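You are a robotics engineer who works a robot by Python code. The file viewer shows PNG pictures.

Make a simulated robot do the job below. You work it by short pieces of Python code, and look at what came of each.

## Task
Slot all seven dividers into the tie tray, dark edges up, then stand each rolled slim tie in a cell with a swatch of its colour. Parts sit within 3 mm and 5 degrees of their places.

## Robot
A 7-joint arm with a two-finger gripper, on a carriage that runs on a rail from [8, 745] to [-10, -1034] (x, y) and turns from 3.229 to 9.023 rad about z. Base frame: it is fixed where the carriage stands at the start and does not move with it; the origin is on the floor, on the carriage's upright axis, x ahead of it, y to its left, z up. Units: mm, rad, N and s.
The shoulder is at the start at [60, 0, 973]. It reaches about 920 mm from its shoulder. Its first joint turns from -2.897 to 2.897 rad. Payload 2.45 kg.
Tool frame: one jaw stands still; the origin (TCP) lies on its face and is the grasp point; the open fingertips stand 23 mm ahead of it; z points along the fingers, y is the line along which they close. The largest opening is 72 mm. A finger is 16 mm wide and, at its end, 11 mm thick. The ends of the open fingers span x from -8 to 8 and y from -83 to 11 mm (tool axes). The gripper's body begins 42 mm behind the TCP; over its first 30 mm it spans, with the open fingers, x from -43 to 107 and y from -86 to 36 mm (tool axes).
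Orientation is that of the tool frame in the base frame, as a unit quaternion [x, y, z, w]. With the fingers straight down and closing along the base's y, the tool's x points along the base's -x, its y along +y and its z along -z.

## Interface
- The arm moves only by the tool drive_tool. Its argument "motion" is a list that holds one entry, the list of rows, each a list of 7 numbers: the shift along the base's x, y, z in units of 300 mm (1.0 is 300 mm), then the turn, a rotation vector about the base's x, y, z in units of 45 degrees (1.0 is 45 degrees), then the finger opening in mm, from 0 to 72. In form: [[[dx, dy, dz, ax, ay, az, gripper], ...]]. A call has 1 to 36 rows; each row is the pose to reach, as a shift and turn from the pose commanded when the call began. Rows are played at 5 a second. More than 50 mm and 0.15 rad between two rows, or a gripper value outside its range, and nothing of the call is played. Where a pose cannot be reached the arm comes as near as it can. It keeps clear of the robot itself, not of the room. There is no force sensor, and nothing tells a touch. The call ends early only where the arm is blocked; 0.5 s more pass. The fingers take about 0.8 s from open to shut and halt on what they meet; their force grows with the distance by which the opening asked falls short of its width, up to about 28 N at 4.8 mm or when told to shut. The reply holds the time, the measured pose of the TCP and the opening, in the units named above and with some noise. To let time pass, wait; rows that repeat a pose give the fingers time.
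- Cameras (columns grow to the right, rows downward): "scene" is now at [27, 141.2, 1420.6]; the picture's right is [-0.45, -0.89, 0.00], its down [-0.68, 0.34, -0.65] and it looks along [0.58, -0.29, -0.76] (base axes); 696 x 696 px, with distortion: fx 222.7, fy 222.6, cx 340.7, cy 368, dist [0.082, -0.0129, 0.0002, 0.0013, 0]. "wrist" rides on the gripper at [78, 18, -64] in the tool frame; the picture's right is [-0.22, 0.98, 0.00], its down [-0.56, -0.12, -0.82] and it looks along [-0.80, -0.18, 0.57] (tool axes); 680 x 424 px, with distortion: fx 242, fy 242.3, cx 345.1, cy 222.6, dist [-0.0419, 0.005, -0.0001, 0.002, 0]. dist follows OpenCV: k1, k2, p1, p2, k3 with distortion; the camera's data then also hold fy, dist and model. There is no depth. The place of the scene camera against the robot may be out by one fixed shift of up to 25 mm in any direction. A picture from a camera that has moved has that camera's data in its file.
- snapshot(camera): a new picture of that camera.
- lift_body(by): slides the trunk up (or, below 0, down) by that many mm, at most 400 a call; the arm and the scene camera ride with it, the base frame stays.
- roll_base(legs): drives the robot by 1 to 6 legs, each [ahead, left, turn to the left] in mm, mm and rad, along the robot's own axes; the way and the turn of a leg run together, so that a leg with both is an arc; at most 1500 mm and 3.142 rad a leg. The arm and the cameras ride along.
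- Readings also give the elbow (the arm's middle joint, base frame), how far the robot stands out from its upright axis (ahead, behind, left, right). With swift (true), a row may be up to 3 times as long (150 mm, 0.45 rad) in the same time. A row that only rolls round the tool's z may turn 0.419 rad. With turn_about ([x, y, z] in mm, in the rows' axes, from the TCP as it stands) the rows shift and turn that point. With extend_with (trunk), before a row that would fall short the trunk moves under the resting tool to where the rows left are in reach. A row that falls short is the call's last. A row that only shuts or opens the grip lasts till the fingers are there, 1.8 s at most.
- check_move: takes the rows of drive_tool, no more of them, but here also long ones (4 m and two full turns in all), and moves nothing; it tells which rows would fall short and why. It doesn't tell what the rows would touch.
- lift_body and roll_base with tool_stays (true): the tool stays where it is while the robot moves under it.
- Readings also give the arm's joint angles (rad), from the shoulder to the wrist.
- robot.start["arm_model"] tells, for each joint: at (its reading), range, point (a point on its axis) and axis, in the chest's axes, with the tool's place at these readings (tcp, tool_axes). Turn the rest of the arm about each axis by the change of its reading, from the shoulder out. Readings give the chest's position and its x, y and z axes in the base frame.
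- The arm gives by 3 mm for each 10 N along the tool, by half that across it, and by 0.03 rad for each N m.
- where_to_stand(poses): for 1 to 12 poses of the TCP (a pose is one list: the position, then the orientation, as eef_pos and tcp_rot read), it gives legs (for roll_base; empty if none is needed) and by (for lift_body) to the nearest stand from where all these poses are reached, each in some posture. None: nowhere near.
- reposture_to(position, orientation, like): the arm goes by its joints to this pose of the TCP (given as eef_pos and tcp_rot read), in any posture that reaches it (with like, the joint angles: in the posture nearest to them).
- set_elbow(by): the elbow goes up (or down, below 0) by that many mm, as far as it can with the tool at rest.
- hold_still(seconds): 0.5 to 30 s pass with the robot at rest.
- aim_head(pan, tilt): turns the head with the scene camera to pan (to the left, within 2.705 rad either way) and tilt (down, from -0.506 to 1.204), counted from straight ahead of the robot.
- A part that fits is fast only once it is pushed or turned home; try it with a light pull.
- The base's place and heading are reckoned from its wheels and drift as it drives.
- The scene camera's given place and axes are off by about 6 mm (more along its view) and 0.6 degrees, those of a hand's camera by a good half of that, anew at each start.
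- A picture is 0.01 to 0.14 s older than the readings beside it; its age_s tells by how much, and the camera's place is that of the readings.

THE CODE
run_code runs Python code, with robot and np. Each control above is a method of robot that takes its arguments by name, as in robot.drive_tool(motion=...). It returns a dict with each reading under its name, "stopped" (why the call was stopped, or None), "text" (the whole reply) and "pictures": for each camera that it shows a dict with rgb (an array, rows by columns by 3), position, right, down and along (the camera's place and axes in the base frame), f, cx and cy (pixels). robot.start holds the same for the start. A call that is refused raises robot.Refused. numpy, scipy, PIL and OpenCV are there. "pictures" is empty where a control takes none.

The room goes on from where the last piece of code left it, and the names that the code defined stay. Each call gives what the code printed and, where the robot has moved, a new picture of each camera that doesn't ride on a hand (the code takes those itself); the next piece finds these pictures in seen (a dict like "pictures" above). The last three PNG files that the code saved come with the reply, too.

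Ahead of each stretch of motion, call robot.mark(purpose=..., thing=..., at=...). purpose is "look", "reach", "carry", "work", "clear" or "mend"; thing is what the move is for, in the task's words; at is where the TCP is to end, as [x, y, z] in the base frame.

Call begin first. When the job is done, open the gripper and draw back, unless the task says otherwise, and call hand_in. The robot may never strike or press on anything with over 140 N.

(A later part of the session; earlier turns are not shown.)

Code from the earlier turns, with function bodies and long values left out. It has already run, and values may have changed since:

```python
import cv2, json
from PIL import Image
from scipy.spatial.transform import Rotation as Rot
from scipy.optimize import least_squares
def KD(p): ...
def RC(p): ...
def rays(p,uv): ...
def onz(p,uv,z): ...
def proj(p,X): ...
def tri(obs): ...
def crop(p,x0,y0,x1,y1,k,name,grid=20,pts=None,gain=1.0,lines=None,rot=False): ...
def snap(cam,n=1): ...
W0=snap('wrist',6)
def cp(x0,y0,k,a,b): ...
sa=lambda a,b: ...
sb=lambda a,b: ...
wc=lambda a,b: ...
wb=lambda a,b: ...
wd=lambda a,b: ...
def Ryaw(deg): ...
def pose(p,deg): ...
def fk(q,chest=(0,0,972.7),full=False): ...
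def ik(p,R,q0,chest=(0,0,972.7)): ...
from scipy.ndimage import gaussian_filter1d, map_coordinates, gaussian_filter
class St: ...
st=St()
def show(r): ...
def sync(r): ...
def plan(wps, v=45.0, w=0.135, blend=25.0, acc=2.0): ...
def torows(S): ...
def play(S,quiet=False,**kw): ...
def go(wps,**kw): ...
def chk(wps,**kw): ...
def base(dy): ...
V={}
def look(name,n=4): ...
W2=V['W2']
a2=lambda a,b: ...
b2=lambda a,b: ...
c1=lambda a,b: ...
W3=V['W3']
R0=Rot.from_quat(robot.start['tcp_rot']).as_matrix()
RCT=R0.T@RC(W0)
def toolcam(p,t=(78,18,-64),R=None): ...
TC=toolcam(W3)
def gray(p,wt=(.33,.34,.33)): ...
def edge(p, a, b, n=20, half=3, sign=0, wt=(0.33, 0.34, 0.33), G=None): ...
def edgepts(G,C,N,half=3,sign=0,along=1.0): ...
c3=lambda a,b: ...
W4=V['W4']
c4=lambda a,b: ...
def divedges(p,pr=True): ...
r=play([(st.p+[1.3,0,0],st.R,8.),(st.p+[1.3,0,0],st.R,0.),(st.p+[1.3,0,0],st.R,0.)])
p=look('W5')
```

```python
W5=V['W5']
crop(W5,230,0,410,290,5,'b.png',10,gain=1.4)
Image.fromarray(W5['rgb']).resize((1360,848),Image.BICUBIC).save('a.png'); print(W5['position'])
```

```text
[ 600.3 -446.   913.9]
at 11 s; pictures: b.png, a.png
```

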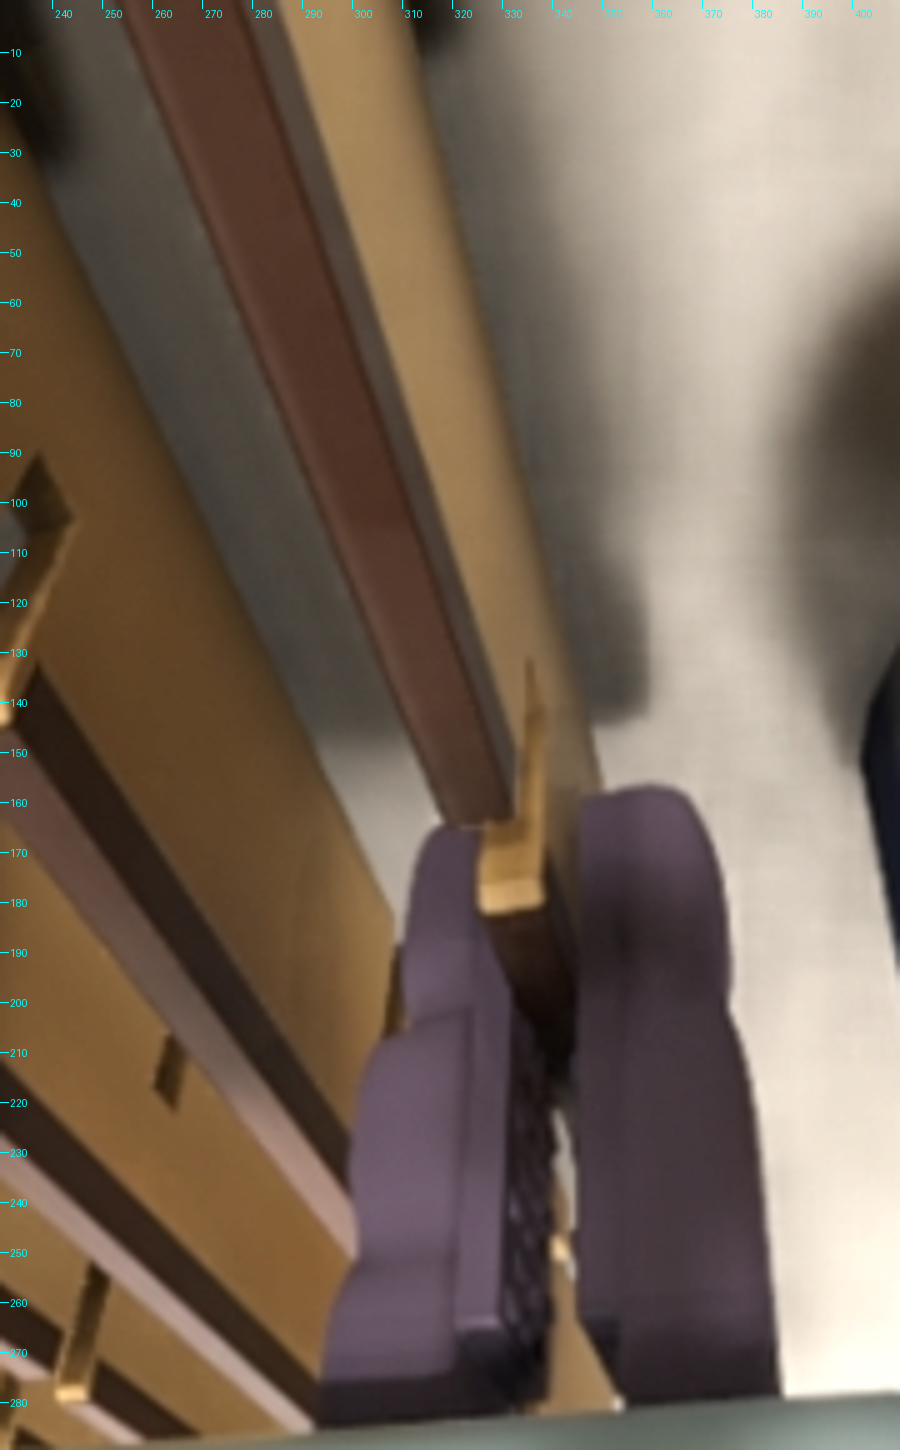

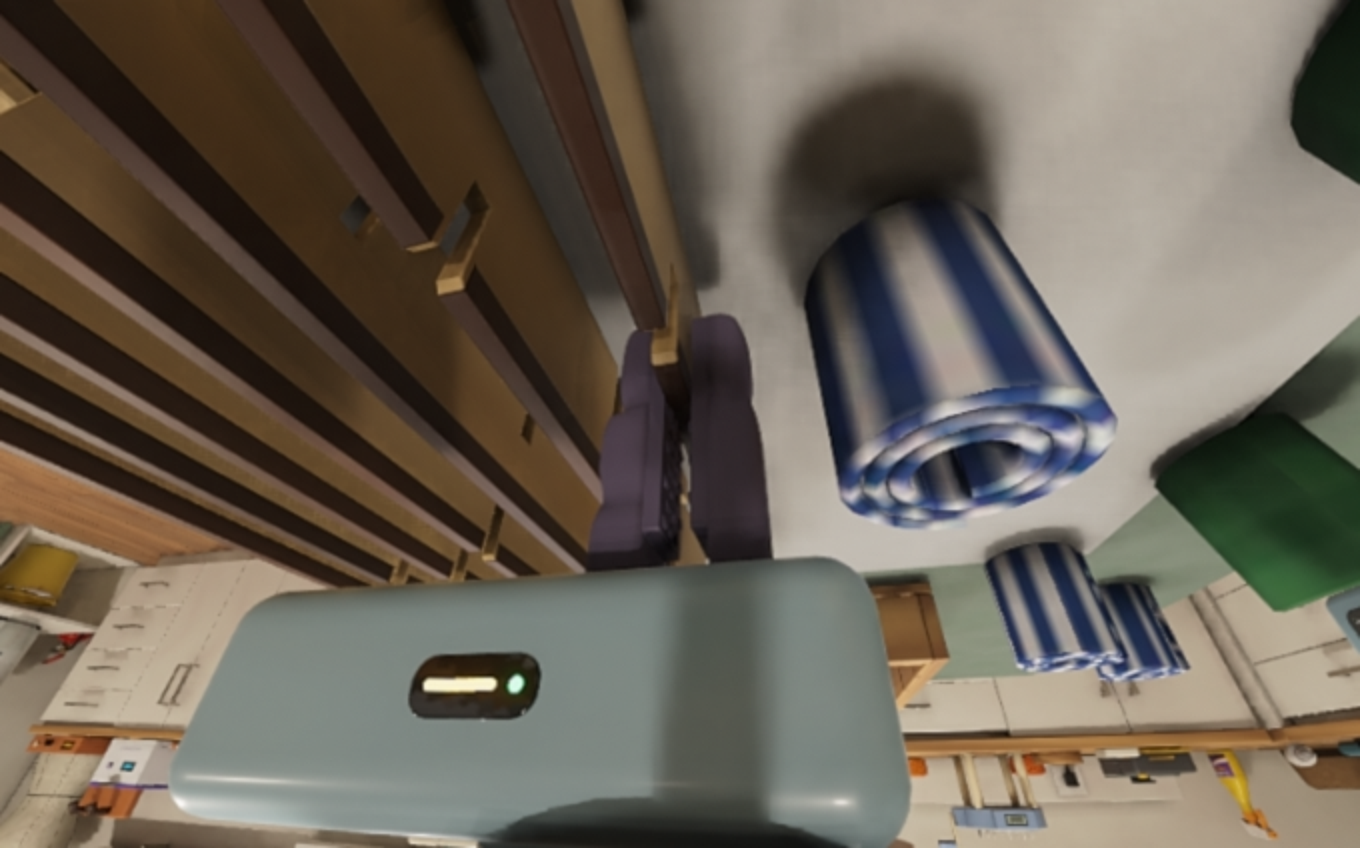

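```python
robot.mark(purpose='carry',thing='first long divider',at=[663,90,855])
p0=st.p.copy()
wps=[(p0+[0,0,30],st.R,0,20),(p0+[0,0,95],st.R,0,40),([560,20,1000],Ryaw(185),0)]
chk(wps)
r=go(wps)
p=look('W6'); Image.fromarray(p['rgb']).resize((1360,848),Image.BICUBIC).save('a.png'); print(p['position'])
```

```text
16 rows; every row is in reach
t 14.6 pos [560.3  22.3 999.8] yaw 185.16 z [ 0.002 -0.002 -1.   ] w 4.8 q [-0.7   0.67 -0.52  1.66  0.1   1.07 -0.34] base [-1.2, -170.5, 0.0] chest 1051.9 stopped None
[ 481.    30.4 1063.3]
at 15 s; pictures: scene, a.png
```

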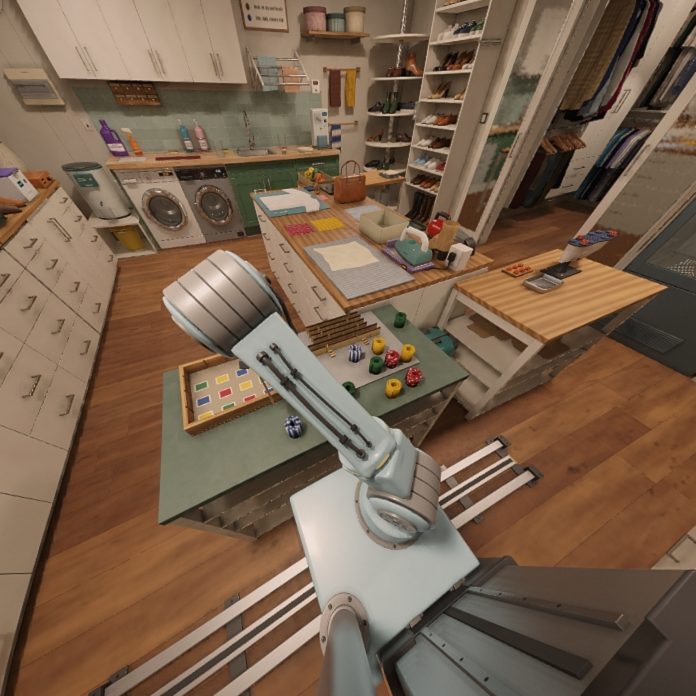

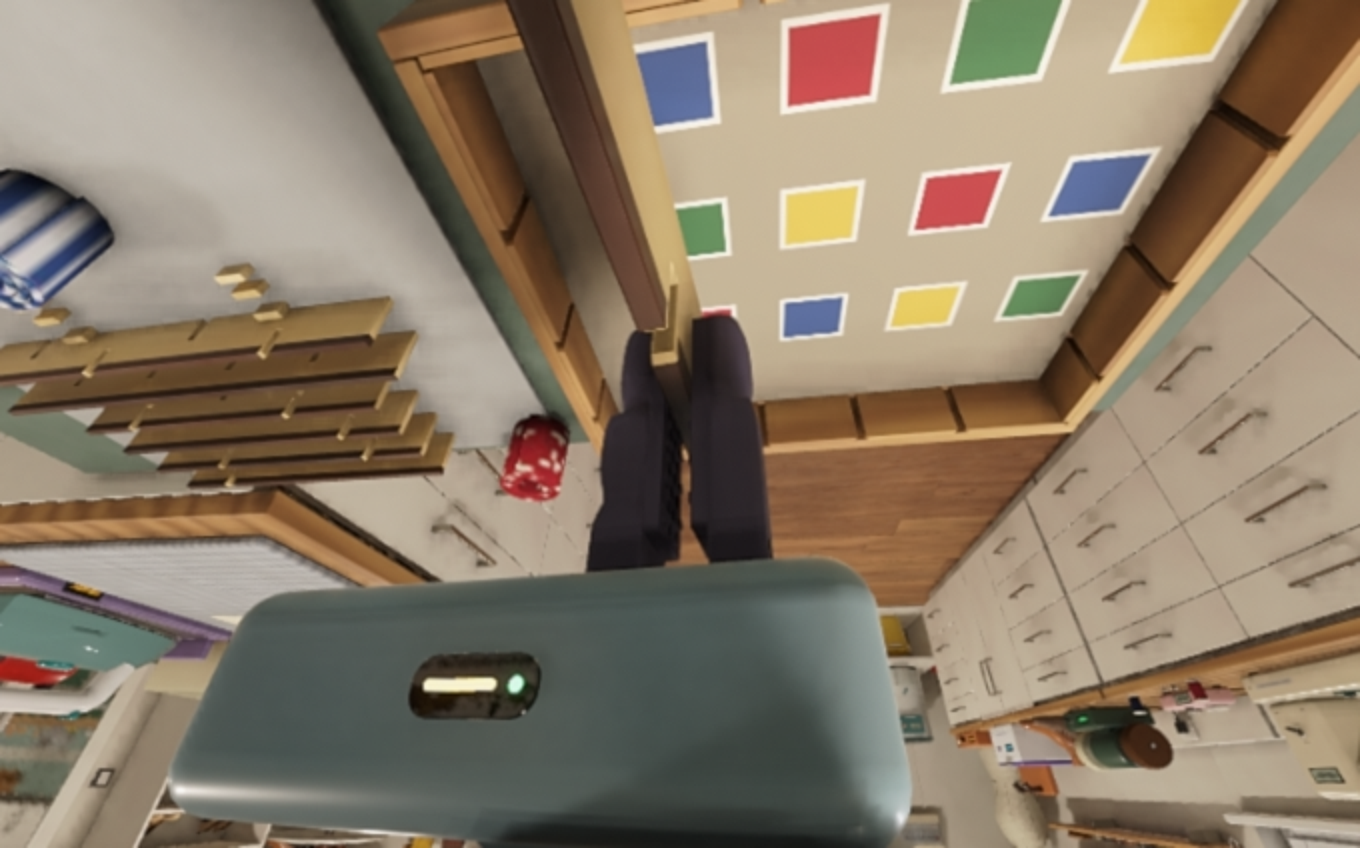

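```python
W6=V['W6']
crop(W6,180,0,400,140,7,'a.png',10,gain=1.1)
crop(W6,500,20,680,230,6,'b.png',10,gain=1.2)
crop(W6,370,130,560,240,8,'c.png',10,gain=1.1)
```

```text
at 15 s; pictures: a.png, b.png, c.png
```

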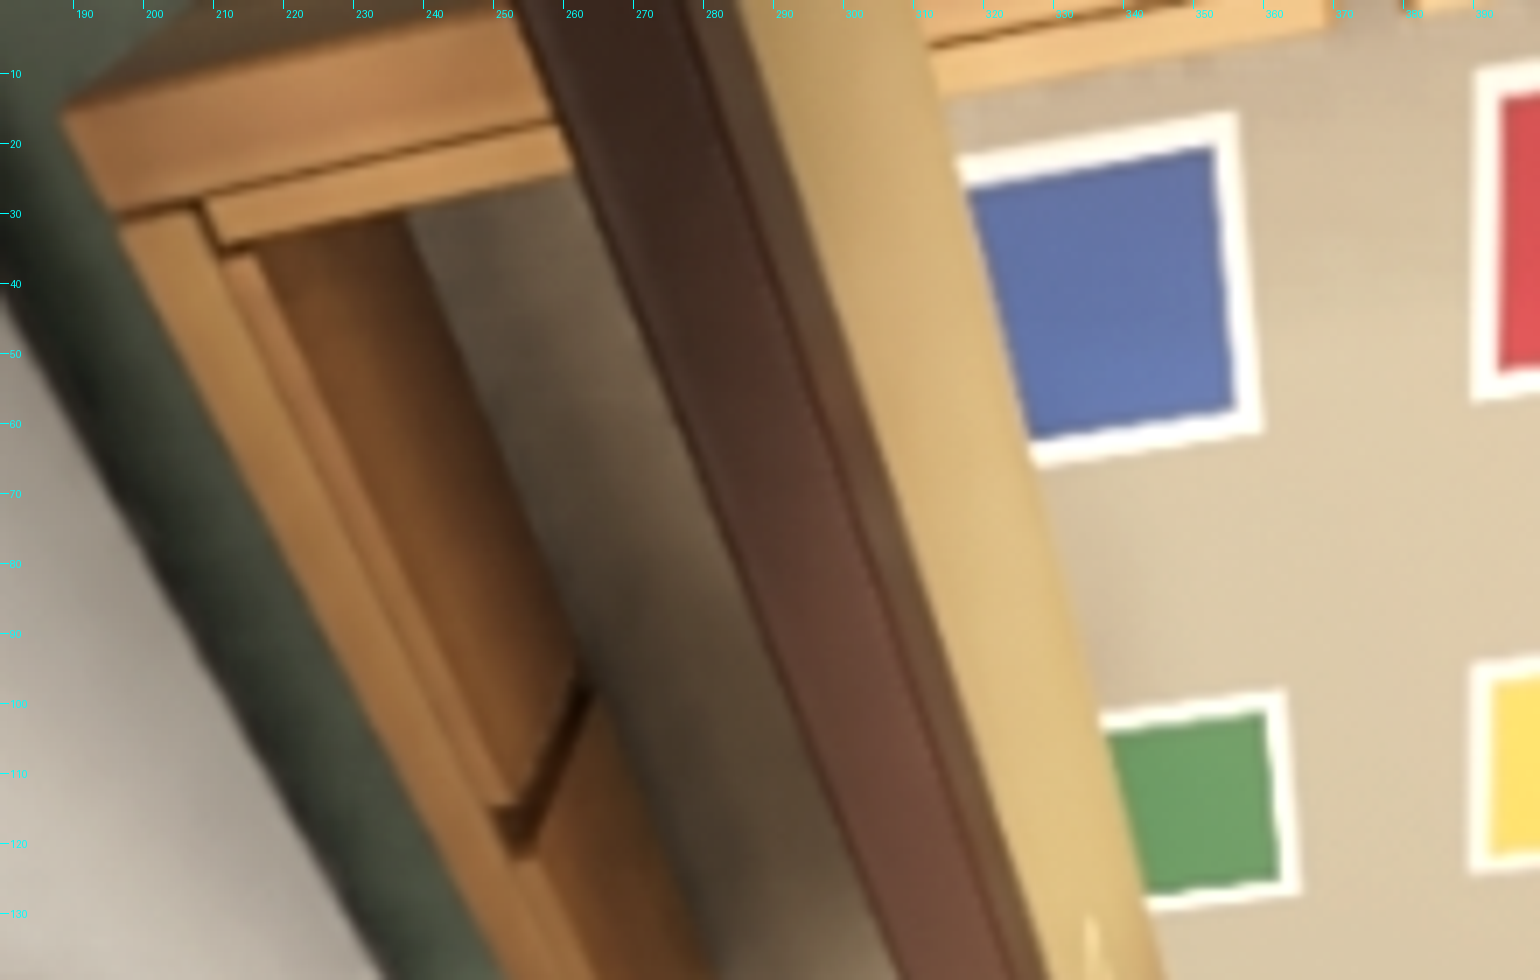

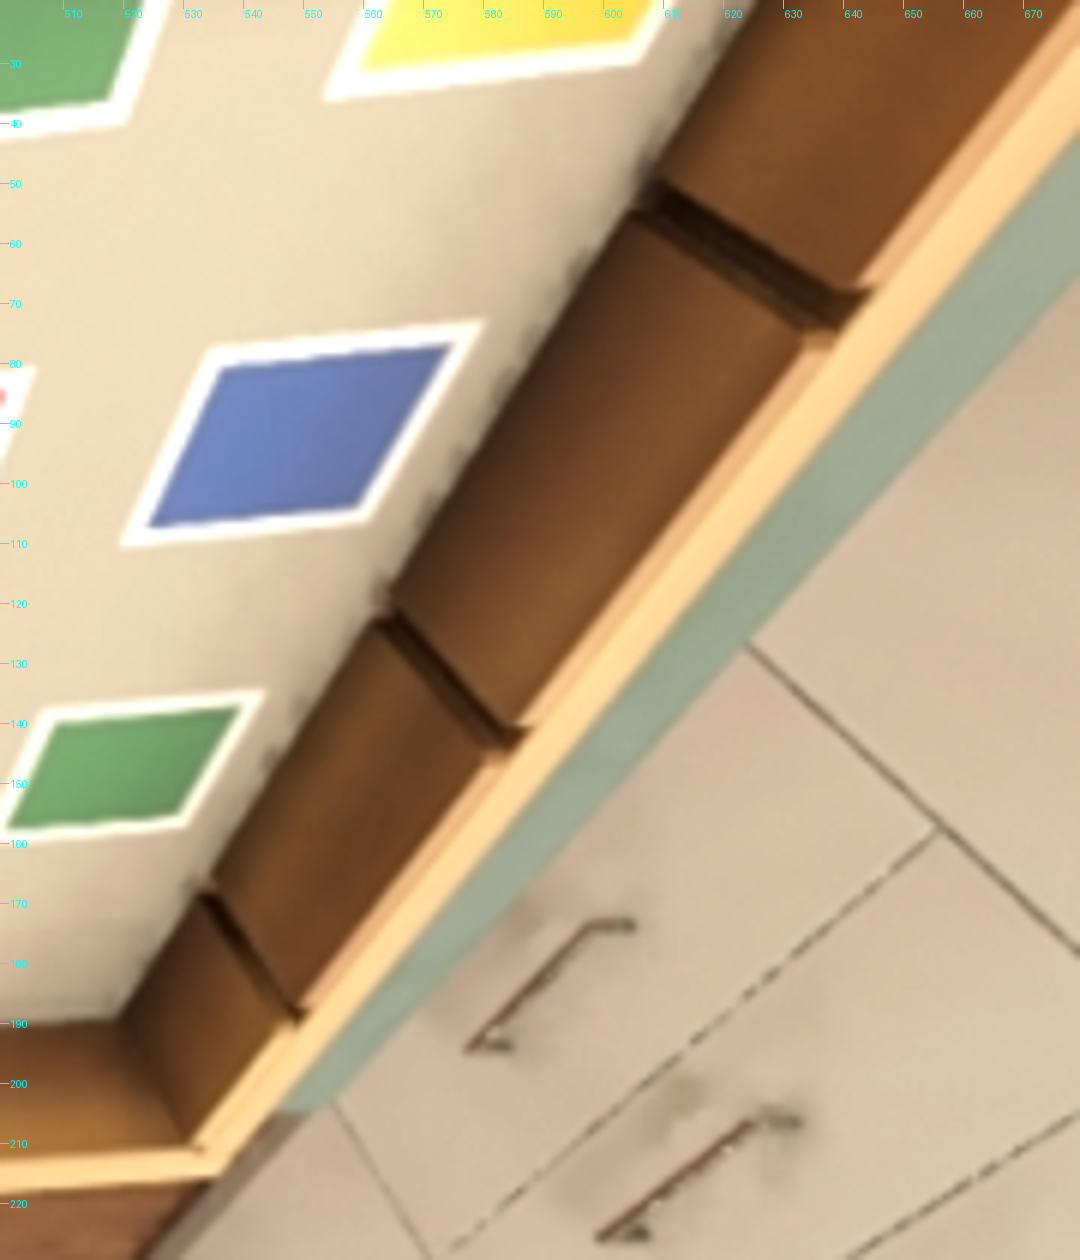

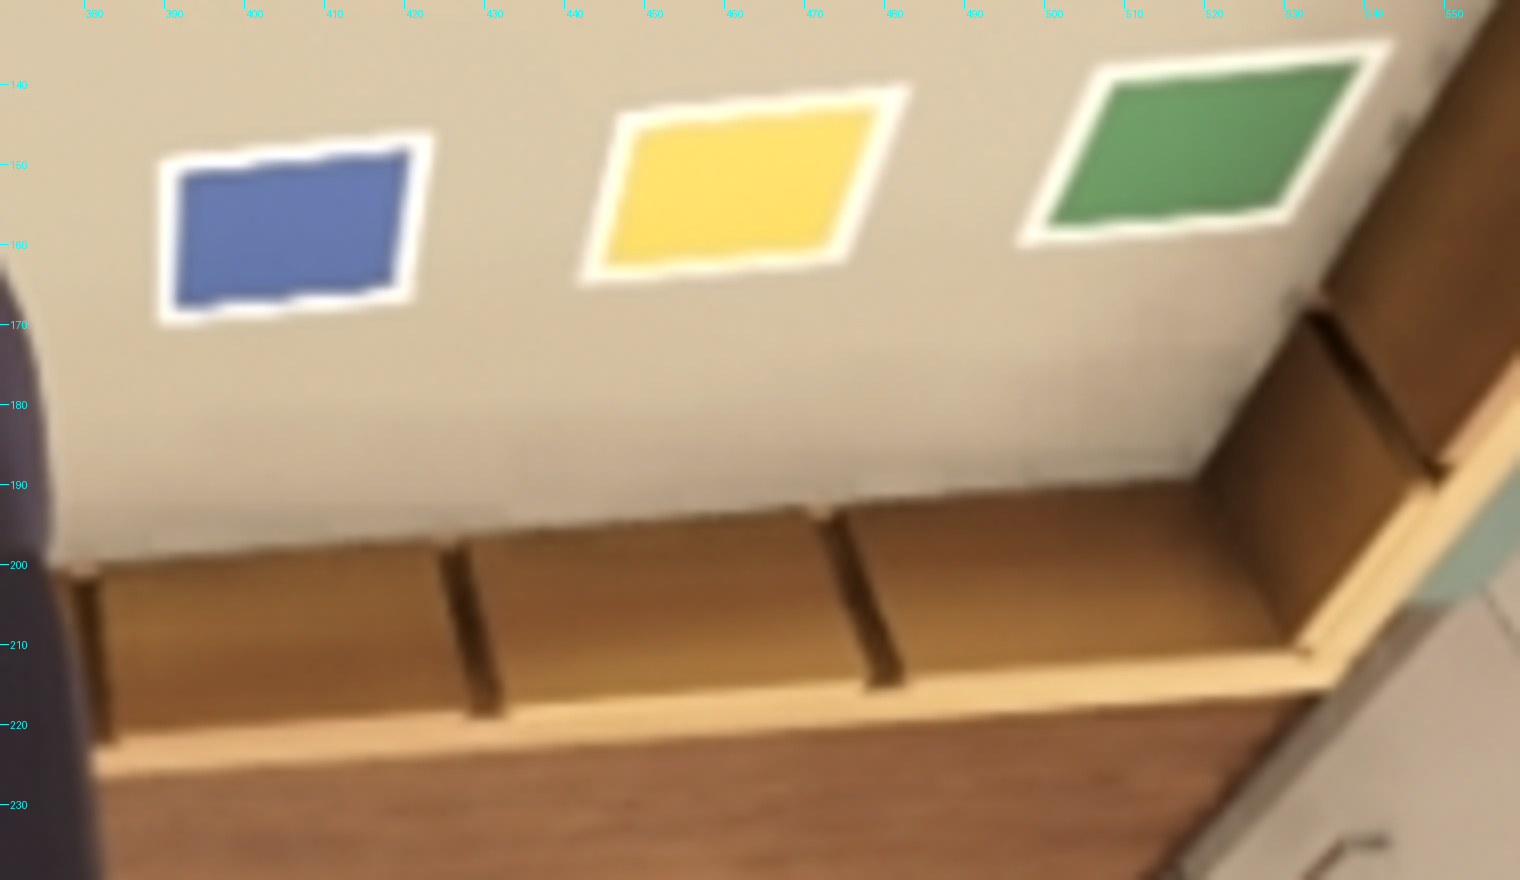

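```python
COL=[['y','g','r','b'],['b','r','y','g'],['g','y','b','r']]
WT={'y':(0,0,1.),'g':(.5,0,.5),'r':(0,.5,.5),'b':(.5,.5,0)}
def withpose(p,Rc,t):
    q=dict(p); q['position']=np.array(t,float); q['right'],q['down'],q['along']=Rc.T; return q
def Rz(a): return Rot.from_rotvec([0,0,a]).as_matrix()
def intray(p,tp):
    Rt=Rz(tp[3]); return withpose(p,Rt.T@RC(p),Rt.T@(p['position']-np.array(tp[:3])))
def pert(q,x): return withpose(q,Rot.from_rotvec(x[3:6]).as_matrix()@RC(q),q['position']+x[:3])
for a in [(782,222),(1000,200),(1107,184),(812,318),(926,306),(1040,295),(835,57)]:
    print(onz(W6,[(a[0]/2,a[1]/2)],813).round(1))
cc=lambda a,b:cp(370,130,8,a,b)
print(onz(W6,[cc(182,175),cc(412,149),cc(395,285),cc(175,310)],813).round(1))
```

```text
[[632.   60.7 813. ]]
[[632.5 175.5 813. ]]
[[629.3 228.4 813. ]]
[[702.4  81.9 813. ]]
[[701.  154.4 813. ]]
[[700.1 224.8 813. ]]
[[558.5  81.6 813. ]]
[[687.6  63.5 813. ]
 [686.8  99.4 813. ]
 [715.2 100.  813. ]
 [716.4  63.1 813. ]]
at 15 s; pictures: none, as the robot has not moved
```

```python
TM=dict(px=72.,py=72.,sx=29.,sy=36.)
def swpts(n=6):
    L=[]
    for i in range(3):
        for j in range(4):
            for ax,sg in [(0,1),(0,-1),(1,1),(1,-1)]:
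                for t in np.linspace(-.38,.38,n): L.append((i,j,ax,sg,t))
    return np.array(L)
SW=swpts()
def swX(L,tm):
    i,j,ax,sg,t=L.T
    x=i*tm['px']+np.where(ax==0,sg*.5,t)*tm['sx']; y=-j*tm['py']+np.where(ax==1,sg*.5,t)*tm['sy']
    D=np.c_[ax==1,ax==0,0*ax].astype(float); O=np.c_[(ax==0)*sg,(ax==1)*sg,0*ax].astype(float)
    return np.c_[x,y,0*x],D,O
def normals(q,X,D,O):
    u=proj(q,X); d=proj(q,X+.1*D)-u; d/=np.linalg.norm(d,axis=1)[:,None]; n=np.c_[d[:,1],-d[:,0]]
    o=proj(q,X+.1*O)-u; n*=np.sign((n*o).sum(1))[:,None]; return u,n
def iscol(c,k):
    r,g,b=c
    return {'y':r>b*1.45 and g>b*1.35 and g>.72*r,'g':g>r*1.15 and g>b*1.15,'r':r>g*1.7 and r>b*1.6 and b>.8*g,'b':b>r*1.2 and b>g*1.08}[k]
def swobs(q,tm,half=2.5,excl=None):
    X,D,O=swX(SW,tm); dep=(X-q['position'])@q['along']; u,n=normals(q,X,D,O)
    H,W=q['rgb'].shape[:2]
    cc_=(X-q['position'])@RC(q); rr=np.hypot(cc_[:,0],cc_[:,1])/np.maximum(cc_[:,2],1e-6)
    ok=(dep>20)&(rr<2)&(u[:,0]>6)&(u[:,0]<W-7)&(u[:,1]>6)&(u[:,1]<H-7)
    Gs={k:gray(q,w) for k,w in WT.items()}; im=q['rgb'].astype(float); idx=[];E=[]
    for k in np.where(ok)[0]:
        c=COL[int(SW[k,0])][int(SW[k,1])]
        e,a=edgepts(Gs[c],u[k:k+1],n[k:k+1],half,1); e=e[0]
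        if a[0]<8: continue
        pin=e-2.2*n[k]; po=e+1.1*n[k]
        ci=[map_coordinates(im[...,m],[[pin[1]],[pin[0]]],order=1,mode='nearest')[0] for m in range(3)]
        co=[map_coordinates(im[...,m],[[po[1]],[po[0]]],order=1,mode='nearest')[0] for m in range(3)]
        if not iscol(ci,c) or min(co)<.72*max(co): continue
        idx.append(k);E.append(e)
    return np.array(idx,int),np.array(E)
def swres(q,tm,idx,E,bias=0):
    X,D,O=swX(SW[idx],tm); u,n=normals(q,X,D,O); return ((E-u)*n).sum(1)-bias
def fitpose(q,tm,halves=(7,4,2.5,2),prior=(.05,3.),pr=True):
    q0=q; x=np.zeros(7)
    for h in halves:
        idx,E=swobs(pert(q0,x),tm,h)
        r=least_squares(lambda x:np.r_[swres(pert(q0,x),tm,idx,E,x[6]),x[:3]*prior[0],x[3:6]*prior[1],(x[6]-tm.get('bias',0))*2],x,loss='soft_l1',f_scale=.3,x_scale=[1,1,1,.005,.005,.005,.1]); x=r.x
    res=r.fun[:len(idx)]
    if pr: print('n',len(idx),'rms',res.std().round(3),'mad',np.median(abs(res)).round(3),'dx',x[:3].round(2),'dr(mrad)',(x[3:6]*1e3).round(1),'bias',x[6].round(2))
    q=pert(q0,x); q['obs']=(idx,E); return q
TP=[557.,227.,813.,0.008]
Q={}
Q['W6']=fitpose(intray(W6,TP),TM)
q=Q['W6'];idx,E=q['obs']
def f(x):
    tm=dict(px=x[6],py=72.,sx=x[7],sy=x[8]); return swres(pert(q,x),tm,idx,E,x[9])
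r=least_squares(f,[0]*6+[72,29,36,0],loss='soft_l1',f_scale=.3); print(r.x.round(3),r.fun.std())
crop(W6,300,0,640,190,4,'a.png',20,pts=E)
```

```text
n 231 rms 0.257 mad 0.167 dx [-4.32  5.02  3.92] dr(mrad) [-9.1 -4.2 -4. ] bias 0.34
[ 2.7100e-01  2.6000e-02  3.3000e-01 -0.0000e+00  1.0000e-03 -0.0000e+00
  7.2029e+01  3.0138e+01  3.7814e+01 -3.2200e-01] 0.1254438444298918
at 15 s; pictures: a.png
```

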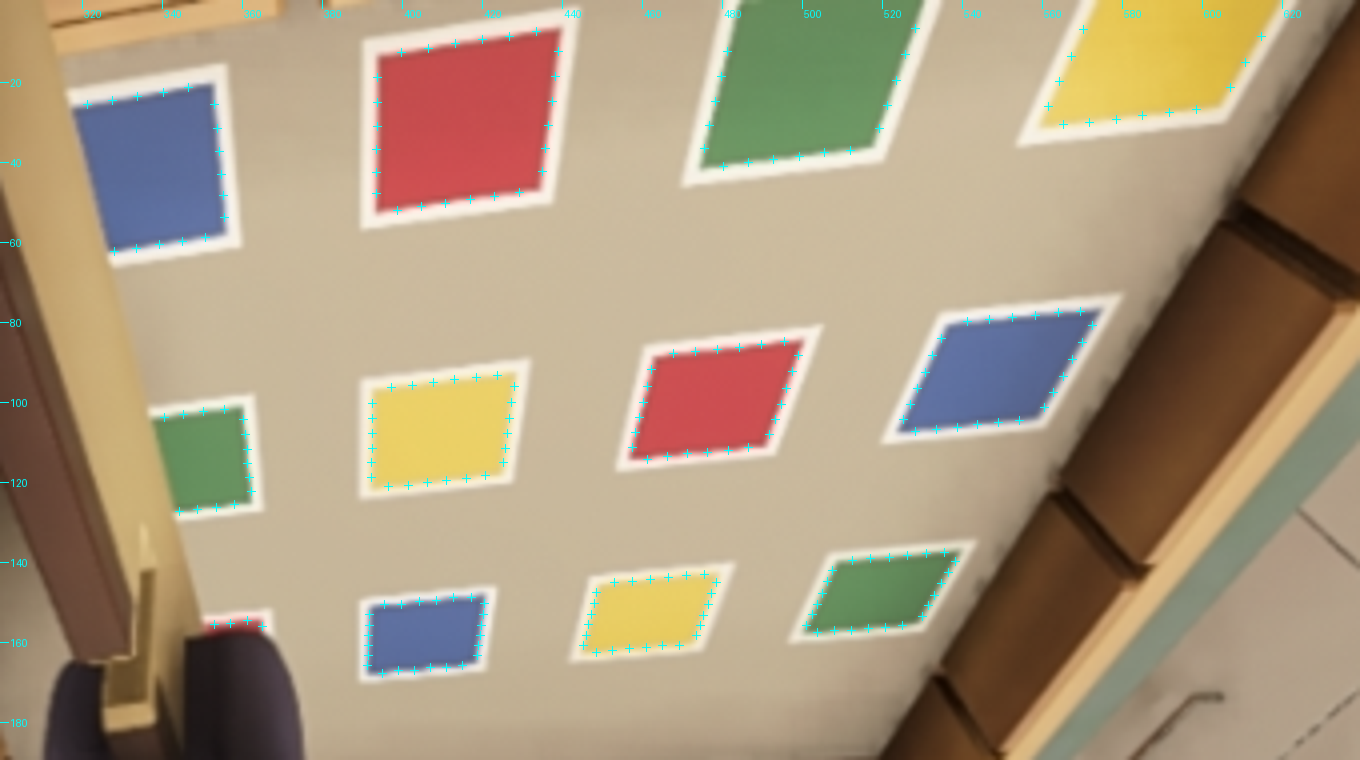

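```python
TM=dict(px=72.,py=72.,sx=30.,sy=38.,bias=-.3)
Q['W6']=q=fitpose(Q['W6'],TM,halves=(2,2),prior=(.001,.1))
def traypose(p,q):
    Rt=RC(p)@RC(q).T; return p['position']-Rt@q['position'],Rot.from_matrix(Rt).as_rotvec()
print(traypose(W6,q))
for k in ['W0','W1']:
    Q[k]=fitpose(intray(V[k],[558,223,813,.008]),TM,halves=(3,2,2),prior=(.02,3)); print(k,traypose(V[k],Q[k]))
q=Q['W6']
aa=lambda a,b:cp(180,0,7,a,b); bb=lambda a,b:cp(500,20,6,a,b)
def eline(q,a,b,z,n=8,half=2,sign=0):
    e,amp=edge(q,a,b,n,half,sign); return onz(q,e,z)[:,:2]
print('floor left',eline(q,bb(740,30),bb(140,990),0).round(1).tolist())
print('floor far',eline(q,cc(110,565),cc(1170,480),0).round(1).tolist())
print('floor right',eline(q,aa(415,240),aa(700,930),0).round(1).tolist())
for z in [38,40,42]:
    print(z,'top left',eline(q,bb(1060,20),bb(205,1130),z,6,1.5).round(1).tolist())
    print(z,'top far',eline(q,cc(140,735),cc(1270,652),z,6).round(1).tolist())
    print(z,'outer left',eline(q,bb(1060,150),bb(300,1085),z,4).round(1).tolist())
    print(z,'outer far',eline(q,cc(140,777),cc(1270,692),z,4).round(1).tolist())
    print(z,'near inner',eline(q,aa(270,247),aa(560,180),z,3).round(1).tolist(),eline(q,aa(960,92),aa(1300,32),z,3).round(1).tolist())
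    print(z,'near seam',onz(q,[aa(300,180),aa(500,133),aa(1000,33)],z).round(1).tolist())
    print(z,'near groove',onz(q,[aa(1328,15),aa(1402,5)],z).round(1).tolist())
    print(z,'right groove',onz(q,[aa(492,805),aa(522,800),aa(515,860),aa(541,855)],z).round(1).tolist())
    print(z,'left groove',onz(q,[bb(850,287),bb(878,285),bb(803,335),bb(840,335),bb(510,727),bb(537,727),bb(482,755),bb(508,756)],z).round(1).tolist())
print('left grooves at floor',onz(q,[bb(657,180),bb(628,212),bb(390,597),bb(373,619),bb(212,878),bb(198,895)],0).round(1).tolist())
print('far grooves at floor',onz(q,[cc(68,568),cc(97,566),cc(438,540),cc(466,538),cc(806,508),cc(838,506)],0).round(1).tolist())
```

```text
n 228 rms 0.144 mad 0.093 dx [ 0.4  -0.2   0.22] dr(mrad) [0.6 1.7 0.2] bias -0.33
(array([559.59660593, 224.66066933, 810.29079052]), array([0.00848214, 0.00251146, 0.0117335 ]))
n 126 rms 0.124 mad 0.068 dx [1.2  6.59 2.88] dr(mrad) [-6.5  0.3 -1.1] bias -0.51
W0 (array([556.27647552, 219.17465226, 813.96963917]), array([ 0.00645979, -0.0002639 ,  0.00914401]))
n 76 rms 0.105 mad 0.059 dx [4.22 5.98 0.5 ] dr(mrad) [-5.6  1.4  1. ] bias -0.5
W1 (array([555.14354623, 219.01480916, 817.29204254]), array([ 0.00564695, -0.00134812,  0.0070078 ]))
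floor left [[14.9, 33.5], [31.5, 31.7], [52.3, 33.5], [75.4, 33.7], [102.0, 33.7], [133.1, 33.6], [170.1, 33.6], [215.1, 33.9]]
floor far [[225.9, -175.0], [225.6, -144.8], [226.1, -114.9], [226.5, -85.4], [226.0, -56.4], [225.9, -27.7], [226.0, 0.8], [226.2, 29.1]]
floor right [[-20.3, -298.2], [-9.0, -298.1], [3.1, -297.9], [16.4, -298.2], [30.7, -297.9], [45.8, -295.4], [62.8, -295.2], [81.7, -295.1]]
38 top left [[3.8, 38.8], [28.5, 38.9], [59.6, 38.9], [99.4, 39.0], [151.9, 38.8], [224.5, 38.6]]
38 top far [[233.5, -172.2], [233.3, -129.1], [232.9, -87.0], [232.3, -45.8], [232.7, -4.9], [233.1, 35.7]]
38 outer left [[19.1, 52.1], [60.4, 52.2], [119.3, 52.1], [208.6, 52.2]]
38 outer far [[246.9, -172.3], [247.4, -98.7], [246.9, -27.7], [247.1, 42.0]]
38 near inner [[-32.6, -298.0], [-32.6, -280.9], [-32.6, -264.3]] [[-33.0, -221.0], [-32.9, -203.6], [-33.0, -186.7]]
38 near seam [[-36.5, -291.8, 38.0], [-36.9, -269.0, 38.0], [-36.9, -216.0, 38.0]]
38 near groove [[-33.8, -183.8, 38.0], [-33.6, -176.6, 38.0]]
38 right groove [[34.5, -303.5, 38.0], [34.4, -299.0, 38.0], [43.0, -304.1, 38.0], [42.8, -300.0, 38.0]]
38 left groove [[34.2, 38.5, 38.0], [34.4, 42.2, 38.0], [40.5, 37.0, 38.0], [41.0, 42.4, 38.0], [108.0, 38.0, 38.0], [108.5, 43.0, 38.0], [114.0, 36.8, 38.0], [114.7, 41.8, 38.0]]
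40 top left [[3.0, 36.7], [27.5, 36.8], [58.3, 36.8], [97.8, 36.9], [149.7, 36.7], [221.6, 36.5]]
40 top far [[230.6, -172.4], [230.4, -129.7], [230.0, -88.0], [229.4, -47.1], [229.8, -6.6], [230.2, 33.6]]
40 outer left [[18.1, 49.9], [59.1, 49.9], [117.4, 49.9], [205.9, 49.9]]
40 outer far [[243.8, -172.4], [244.3, -99.6], [243.8, -29.2], [244.1, 39.8]]
40 near inner [[-33.0, -297.0], [-33.0, -280.1], [-33.1, -263.7]] [[-33.5, -220.8], [-33.3, -203.5], [-33.4, -186.7]]
40 near seam [[-36.9, -290.9, 40.0], [-37.3, -268.2, 40.0], [-37.3, -215.8, 40.0]]
40 near groove [[-34.2, -183.9, 40.0], [-34.0, -176.7, 40.0]]
40 right groove [[33.4, -302.5, 40.0], [33.4, -298.0, 40.0], [41.9, -303.0, 40.0], [41.7, -299.0, 40.0]]
40 left groove [[33.2, 36.3, 40.0], [33.3, 40.0, 40.0], [39.4, 34.9, 40.0], [39.9, 40.2, 40.0], [106.2, 35.9, 40.0], [106.7, 40.8, 40.0], [112.1, 34.7, 40.0], [112.9, 39.6, 40.0]]
42 top left [[2.3, 34.6], [26.5, 34.7], [57.0, 34.7], [96.1, 34.7], [147.6, 34.6], [218.8, 34.4]]
42 top far [[227.7, -172.5], [227.5, -130.3], [227.1, -88.9], [226.5, -48.5], [226.9, -8.3], [227.2, 31.5]]
42 outer left [[17.2, 47.6], [57.8, 47.7], [115.6, 47.6], [203.2, 47.7]]
42 outer far [[240.8, -172.6], [241.3, -100.4], [240.8, -30.7], [241.0, 37.7]]
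42 near inner [[-33.5, -296.0], [-33.5, -279.2], [-33.6, -263.0]] [[-33.9, -220.5], [-33.8, -203.4], [-33.9, -186.7]]
42 near seam [[-37.3, -290.0, 42.0], [-37.7, -267.5, 42.0], [-37.8, -215.6, 42.0]]
42 near groove [[-34.6, -184.0, 42.0], [-34.4, -176.9, 42.0]]
42 right groove [[32.4, -301.5, 42.0], [32.3, -297.0, 42.0], [40.7, -302.0, 42.0], [40.5, -298.0, 42.0]]
42 left groove [[32.1, 34.2, 42.0], [32.2, 37.9, 42.0], [38.2, 32.8, 42.0], [38.8, 38.0, 42.0], [104.5, 33.8, 42.0], [105.0, 38.6, 42.0], [110.3, 32.6, 42.0], [111.1, 37.5, 42.0]]
left grooves at floor [[34.5, 35.7, 0.0], [38.9, 34.3, 0.0], [106.3, 35.1, 0.0], [111.0, 34.5, -0.0], [178.6, 35.4, 0.0], [183.9, 34.7, 0.0]]
far grooves at floor [[227.1, -183.4, 0.0], [227.2, -177.6, 0.0], [227.6, -109.8, 0.0], [227.7, -104.3, 0.0], [226.7, -39.0, 0.0], [226.9, -32.9, 0.0]]
at 15 s; pictures: none, as the robot has not moved
```

```python
wps=[([666,91,950],Ryaw(90.6),0)]
chk(wps)
r=go(wps)
p=look('W7'); Image.fromarray(p['rgb']).resize((1360,848),Image.BICUBIC).save('a.png'); print(p['position'])
TP=[559.6,222,811,.0117]
Q['W7']=q=fitpose(intray(p,TP),TM,halves=(8,4,2,2),prior=(.01,1)); print(traypose(p,q))
```

```text
15 rows; every row is in reach
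t 18.0 pos [666.1  88.4 952.2] yaw 90.97 z [-0.004 -0.001 -1.   ] w 4.8 q [-0.77  1.13 -0.9   1.08  0.39  1.51  1.08] base [-1.2, -170.5, 0.0] chest 1052.8 stopped None
[ 682.5  166.3 1014. ]
n 99 rms 0.158 mad 0.07 dx [2.56 2.28 3.07] dr(mrad) [-5.6  4.   5.1] bias -0.3
(array([558.15144244, 221.49949595, 807.74930137]), array([ 0.00566317, -0.00396902,  0.00658426]))
at 18 s; pictures: scene, a.png
```

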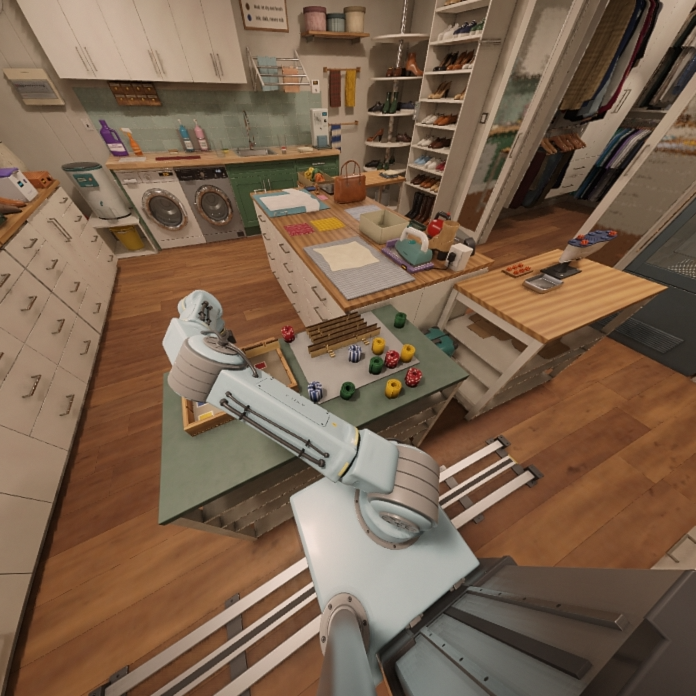

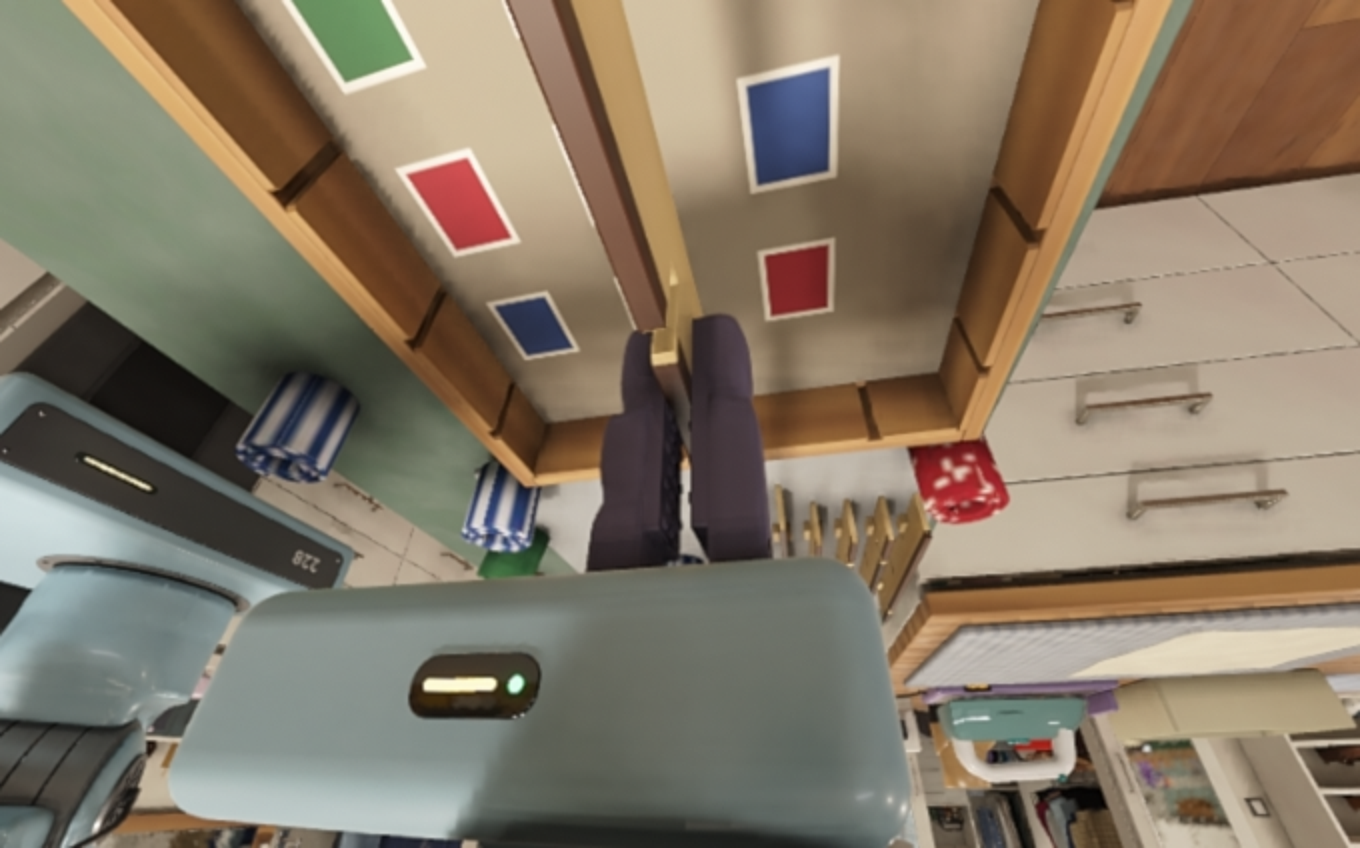

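```python
from matplotlib.path import Path as MP
```

```text
Traceback (most recent call last):
  File "code22", line 2, in <module>
    from matplotlib.path import Path as MP
ModuleNotFoundError: No module named 'matplotlib'
at 18 s; pictures: none, as the robot has not moved
```

```python
TM.update(H=42.7,xn=-33.5,xf=226.,yl=33.5,yr=-298.,T=13.5,zf=-.5)
def mkmask(polys):
    m=np.zeros((424,680),np.uint8)
    for pl in polys: cv2.fillPoly(m,[np.array(pl,np.int32)],1)
    return cv2.dilate(m,np.ones((7,7),np.uint8))
BODY=[(80,424),(84,385),(122,303),(140,295),(410,277),(432,286),(457,400),(457,424)]
FIX=[(344,158),(362,155),(373,168),(387,282),(343,284)]
MOVc=[(318,164),(346,160),(346,286),(292,288),(300,215)]
DIV=[(251,0),(314,0),(352,160),(318,167)]
MASK={'div':mkmask([BODY,FIX,MOVc,DIV]),'open':mkmask([BODY,FIX,[(205,180),(232,190),(200,295),(138,298),(170,230)]]),'any':mkmask([BODY,FIX,[(205,180),(320,160),(345,200),(345,290),(138,298),(170,230)]])}
def wallX(tm):
    H,xn,xf,yl,yr,T,zf=[tm[k] for k in ['H','xn','xf','yl','yr','T','zf']]
    X=[];D=[];O=[];ty=[]
    ys=np.array([y for y in np.arange(-290,30,6.) if min(abs(y-g) for g in(-36,-108,-180,-252))>8]); xs=np.array([x for x in np.arange(-26,222,6.) if min(abs(x-g) for g in(36,108,180))>8])
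    for w,(c,s) in enumerate([(xn,-1),(xf,1)]):
        for k,(o,z) in enumerate([(0,zf),(0,H),(T,H)]):
            for y in ys: X.append((c+s*o,y,z));D.append((0,1,0));O.append((s,0,0));ty.append((w,k))
    for w,(c,s) in enumerate([(yr,-1),(yl,1)]):
        for k,(o,z) in enumerate([(0,zf),(0,H),(T,H)]):
            for x in xs: X.append((x,c+s*o,z));D.append((1,0,0));O.append((0,s,0));ty.append((w+2,k))
    return np.array(X,float),np.array(D,float),np.array(O,float),np.array(ty)
def trayboxes(tm):
    H,xn,xf,yl,yr,T=[tm[k] for k in ['H','xn','xf','yl','yr','T']]
    return [((xn-T,yr-T,-5),(xn,yl+T,H)),((xf,yr-T,-5),(xf+T,yl+T,H)),((xn,yr-T,-5),(xf,yr,H)),((xn,yl,-5),(xf,yl+T,H))]
OCC=[]
def occluded(c,X,boxes,grow=0.):
    d=c-X; L=np.linalg.norm(d,axis=1); d=d/L[:,None]; oc=np.zeros(len(X),bool)
    for lo,hi in boxes:
        with np.errstate(all='ignore'):
            t1=(np.array(lo)-grow-X)/d; t2=(np.array(hi)+grow-X)/d
        tn=np.nanmax(np.minimum(t1,t2),1); tf=np.nanmin(np.maximum(t1,t2),1)
        oc|=(tf>np.maximum(tn,0)+.3)&(tn<L)
    return oc
def visible(q,X,mask,occ=None):
    c=(X-q['position'])@RC(q); ok=(c[:,2]>15)&(np.hypot(c[:,0],c[:,1])<2*c[:,2]); u=proj(q,X)
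    ok&=(u[:,0]>5)&(u[:,0]<674)&(u[:,1]>5)&(u[:,1]<418)
    ui=np.clip(np.nan_to_num(u),0,[679,423]).astype(int); ok&=MASK[mask][ui[:,1],ui[:,0]]==0
    ok&=~occluded(q['position'],X,OCC if occ is None else occ,2.0)
    return ok
def lin(q): return np.sqrt((q['rgb'].astype(float)**2).mean(2))
def wallobs(q,tm,half=2,mask='div'):
    X,D,O,ty=wallX(tm); ok=visible(q,X,mask)&~occluded(q['position'],X,trayboxes(tm))
    inner=((X-q['position'])*O).sum(1)
    ok&=~((ty[:,1]==0)&(inner<25))
    idx=np.where(ok)[0]; u,n=normals(q,X[idx],D[idx],O[idx])
    im=q['rgb'].astype(float)
    E=[];A=[]
    Gs=[im[...,2]*.6+im[...,1]*.4,im[...,0]*.6+im[...,1]*.4,im[...,0]]
    for k,i in enumerate(idx):
        t=ty[i,1]; sg=[-1,1,-1][t] if inner[i]>0 else 0
        e,a=edgepts(Gs[t],u[k:k+1],n[k:k+1],half,sg); E.append(e[0]);A.append(a[0])
    E=np.array(E).reshape(-1,2);A=np.array(A); return idx[A>5],E[A>5]
_wc={}
def wallres(q,tm,idx,E):
    key=tuple(tm[k] for k in ['H','xn','xf','yl','yr','T','zf'])
    if key not in _wc:
        if len(_wc)>50: _wc.clear()
        _wc[key]=wallX(tm)
    X,D,O,ty=_wc[key]; u,n=normals(q,X[idx],D[idx],O[idx]); return ((E-u)*n).sum(1)
for k,m in [('W6','div'),('W7','div'),('W0','open'),('W1','open')]:
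    q=Q[k]; q['mask']=m; q['wobs']=wallobs(q,TM,2.5,m); res=wallres(q,TM,*q['wobs']); ty=wallX(TM)[3][q['wobs'][0]]
    print(k,[(w,t,int(((ty==(w,t)).all(1)).sum()),round(float(np.median(res[(ty==(w,t)).all(1)])),2),round(float(np.std(res[(ty==(w,t)).all(1)])),2)) for w in range(4) for t in range(3) if (ty==(w,t)).all(1).sum()>2])
crop(Q['W7'],0,0,680,300,2,'a.png',0,pts=np.r_[Q['W7']['wobs'][1],Q['W7']['obs'][1]])
crop(Q['W6'],0,0,680,300,2,'b.png',0,pts=np.r_[Q['W6']['wobs'][1]])
```

```text
W6 [(0, 1, 9, 0.27, 0.3), (0, 2, 3, 0.21, 0.05), (1, 0, 28, 0.27, 0.1), (1, 1, 28, -0.03, 0.13), (1, 2, 28, 0.17, 0.1), (2, 0, 19, 0.37, 0.19), (2, 1, 27, 0.17, 0.07), (2, 2, 31, 0.03, 0.22), (3, 0, 28, 0.39, 0.08), (3, 1, 28, 0.23, 0.11), (3, 2, 25, -0.01, 0.03)]
W7 [(0, 0, 19, 0.25, 0.75), (0, 1, 31, 0.39, 0.08), (0, 2, 31, 0.26, 0.22), (1, 0, 23, 0.68, 0.17), (1, 1, 23, 0.65, 0.18), (1, 2, 23, 0.46, 0.24), (2, 0, 20, 0.7, 0.14), (2, 1, 20, 0.56, 0.13), (2, 2, 19, -0.74, 1.16)]
W0 [(0, 1, 24, 0.64, 0.52), (0, 2, 24, 0.25, 0.05), (1, 0, 37, 0.11, 0.13), (1, 1, 42, -0.3, 0.08), (1, 2, 42, 0.06, 0.15), (2, 1, 31, 1.94, 1.3), (2, 2, 33, 0.19, 0.07), (3, 0, 17, 0.4, 0.04), (3, 1, 13, 0.11, 0.14), (3, 2, 10, 0.15, 0.04)]
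W1 [(0, 1, 14, -1.88, 1.17), (0, 2, 12, 0.12, 0.05), (1, 0, 36, 0.03, 0.12), (1, 1, 37, -0.3, 0.1), (1, 2, 38, 0.03, 0.13), (2, 1, 24, -0.14, 1.37), (2, 2, 33, 0.34, 0.13)]
at 18 s; pictures: a.png, b.png
```

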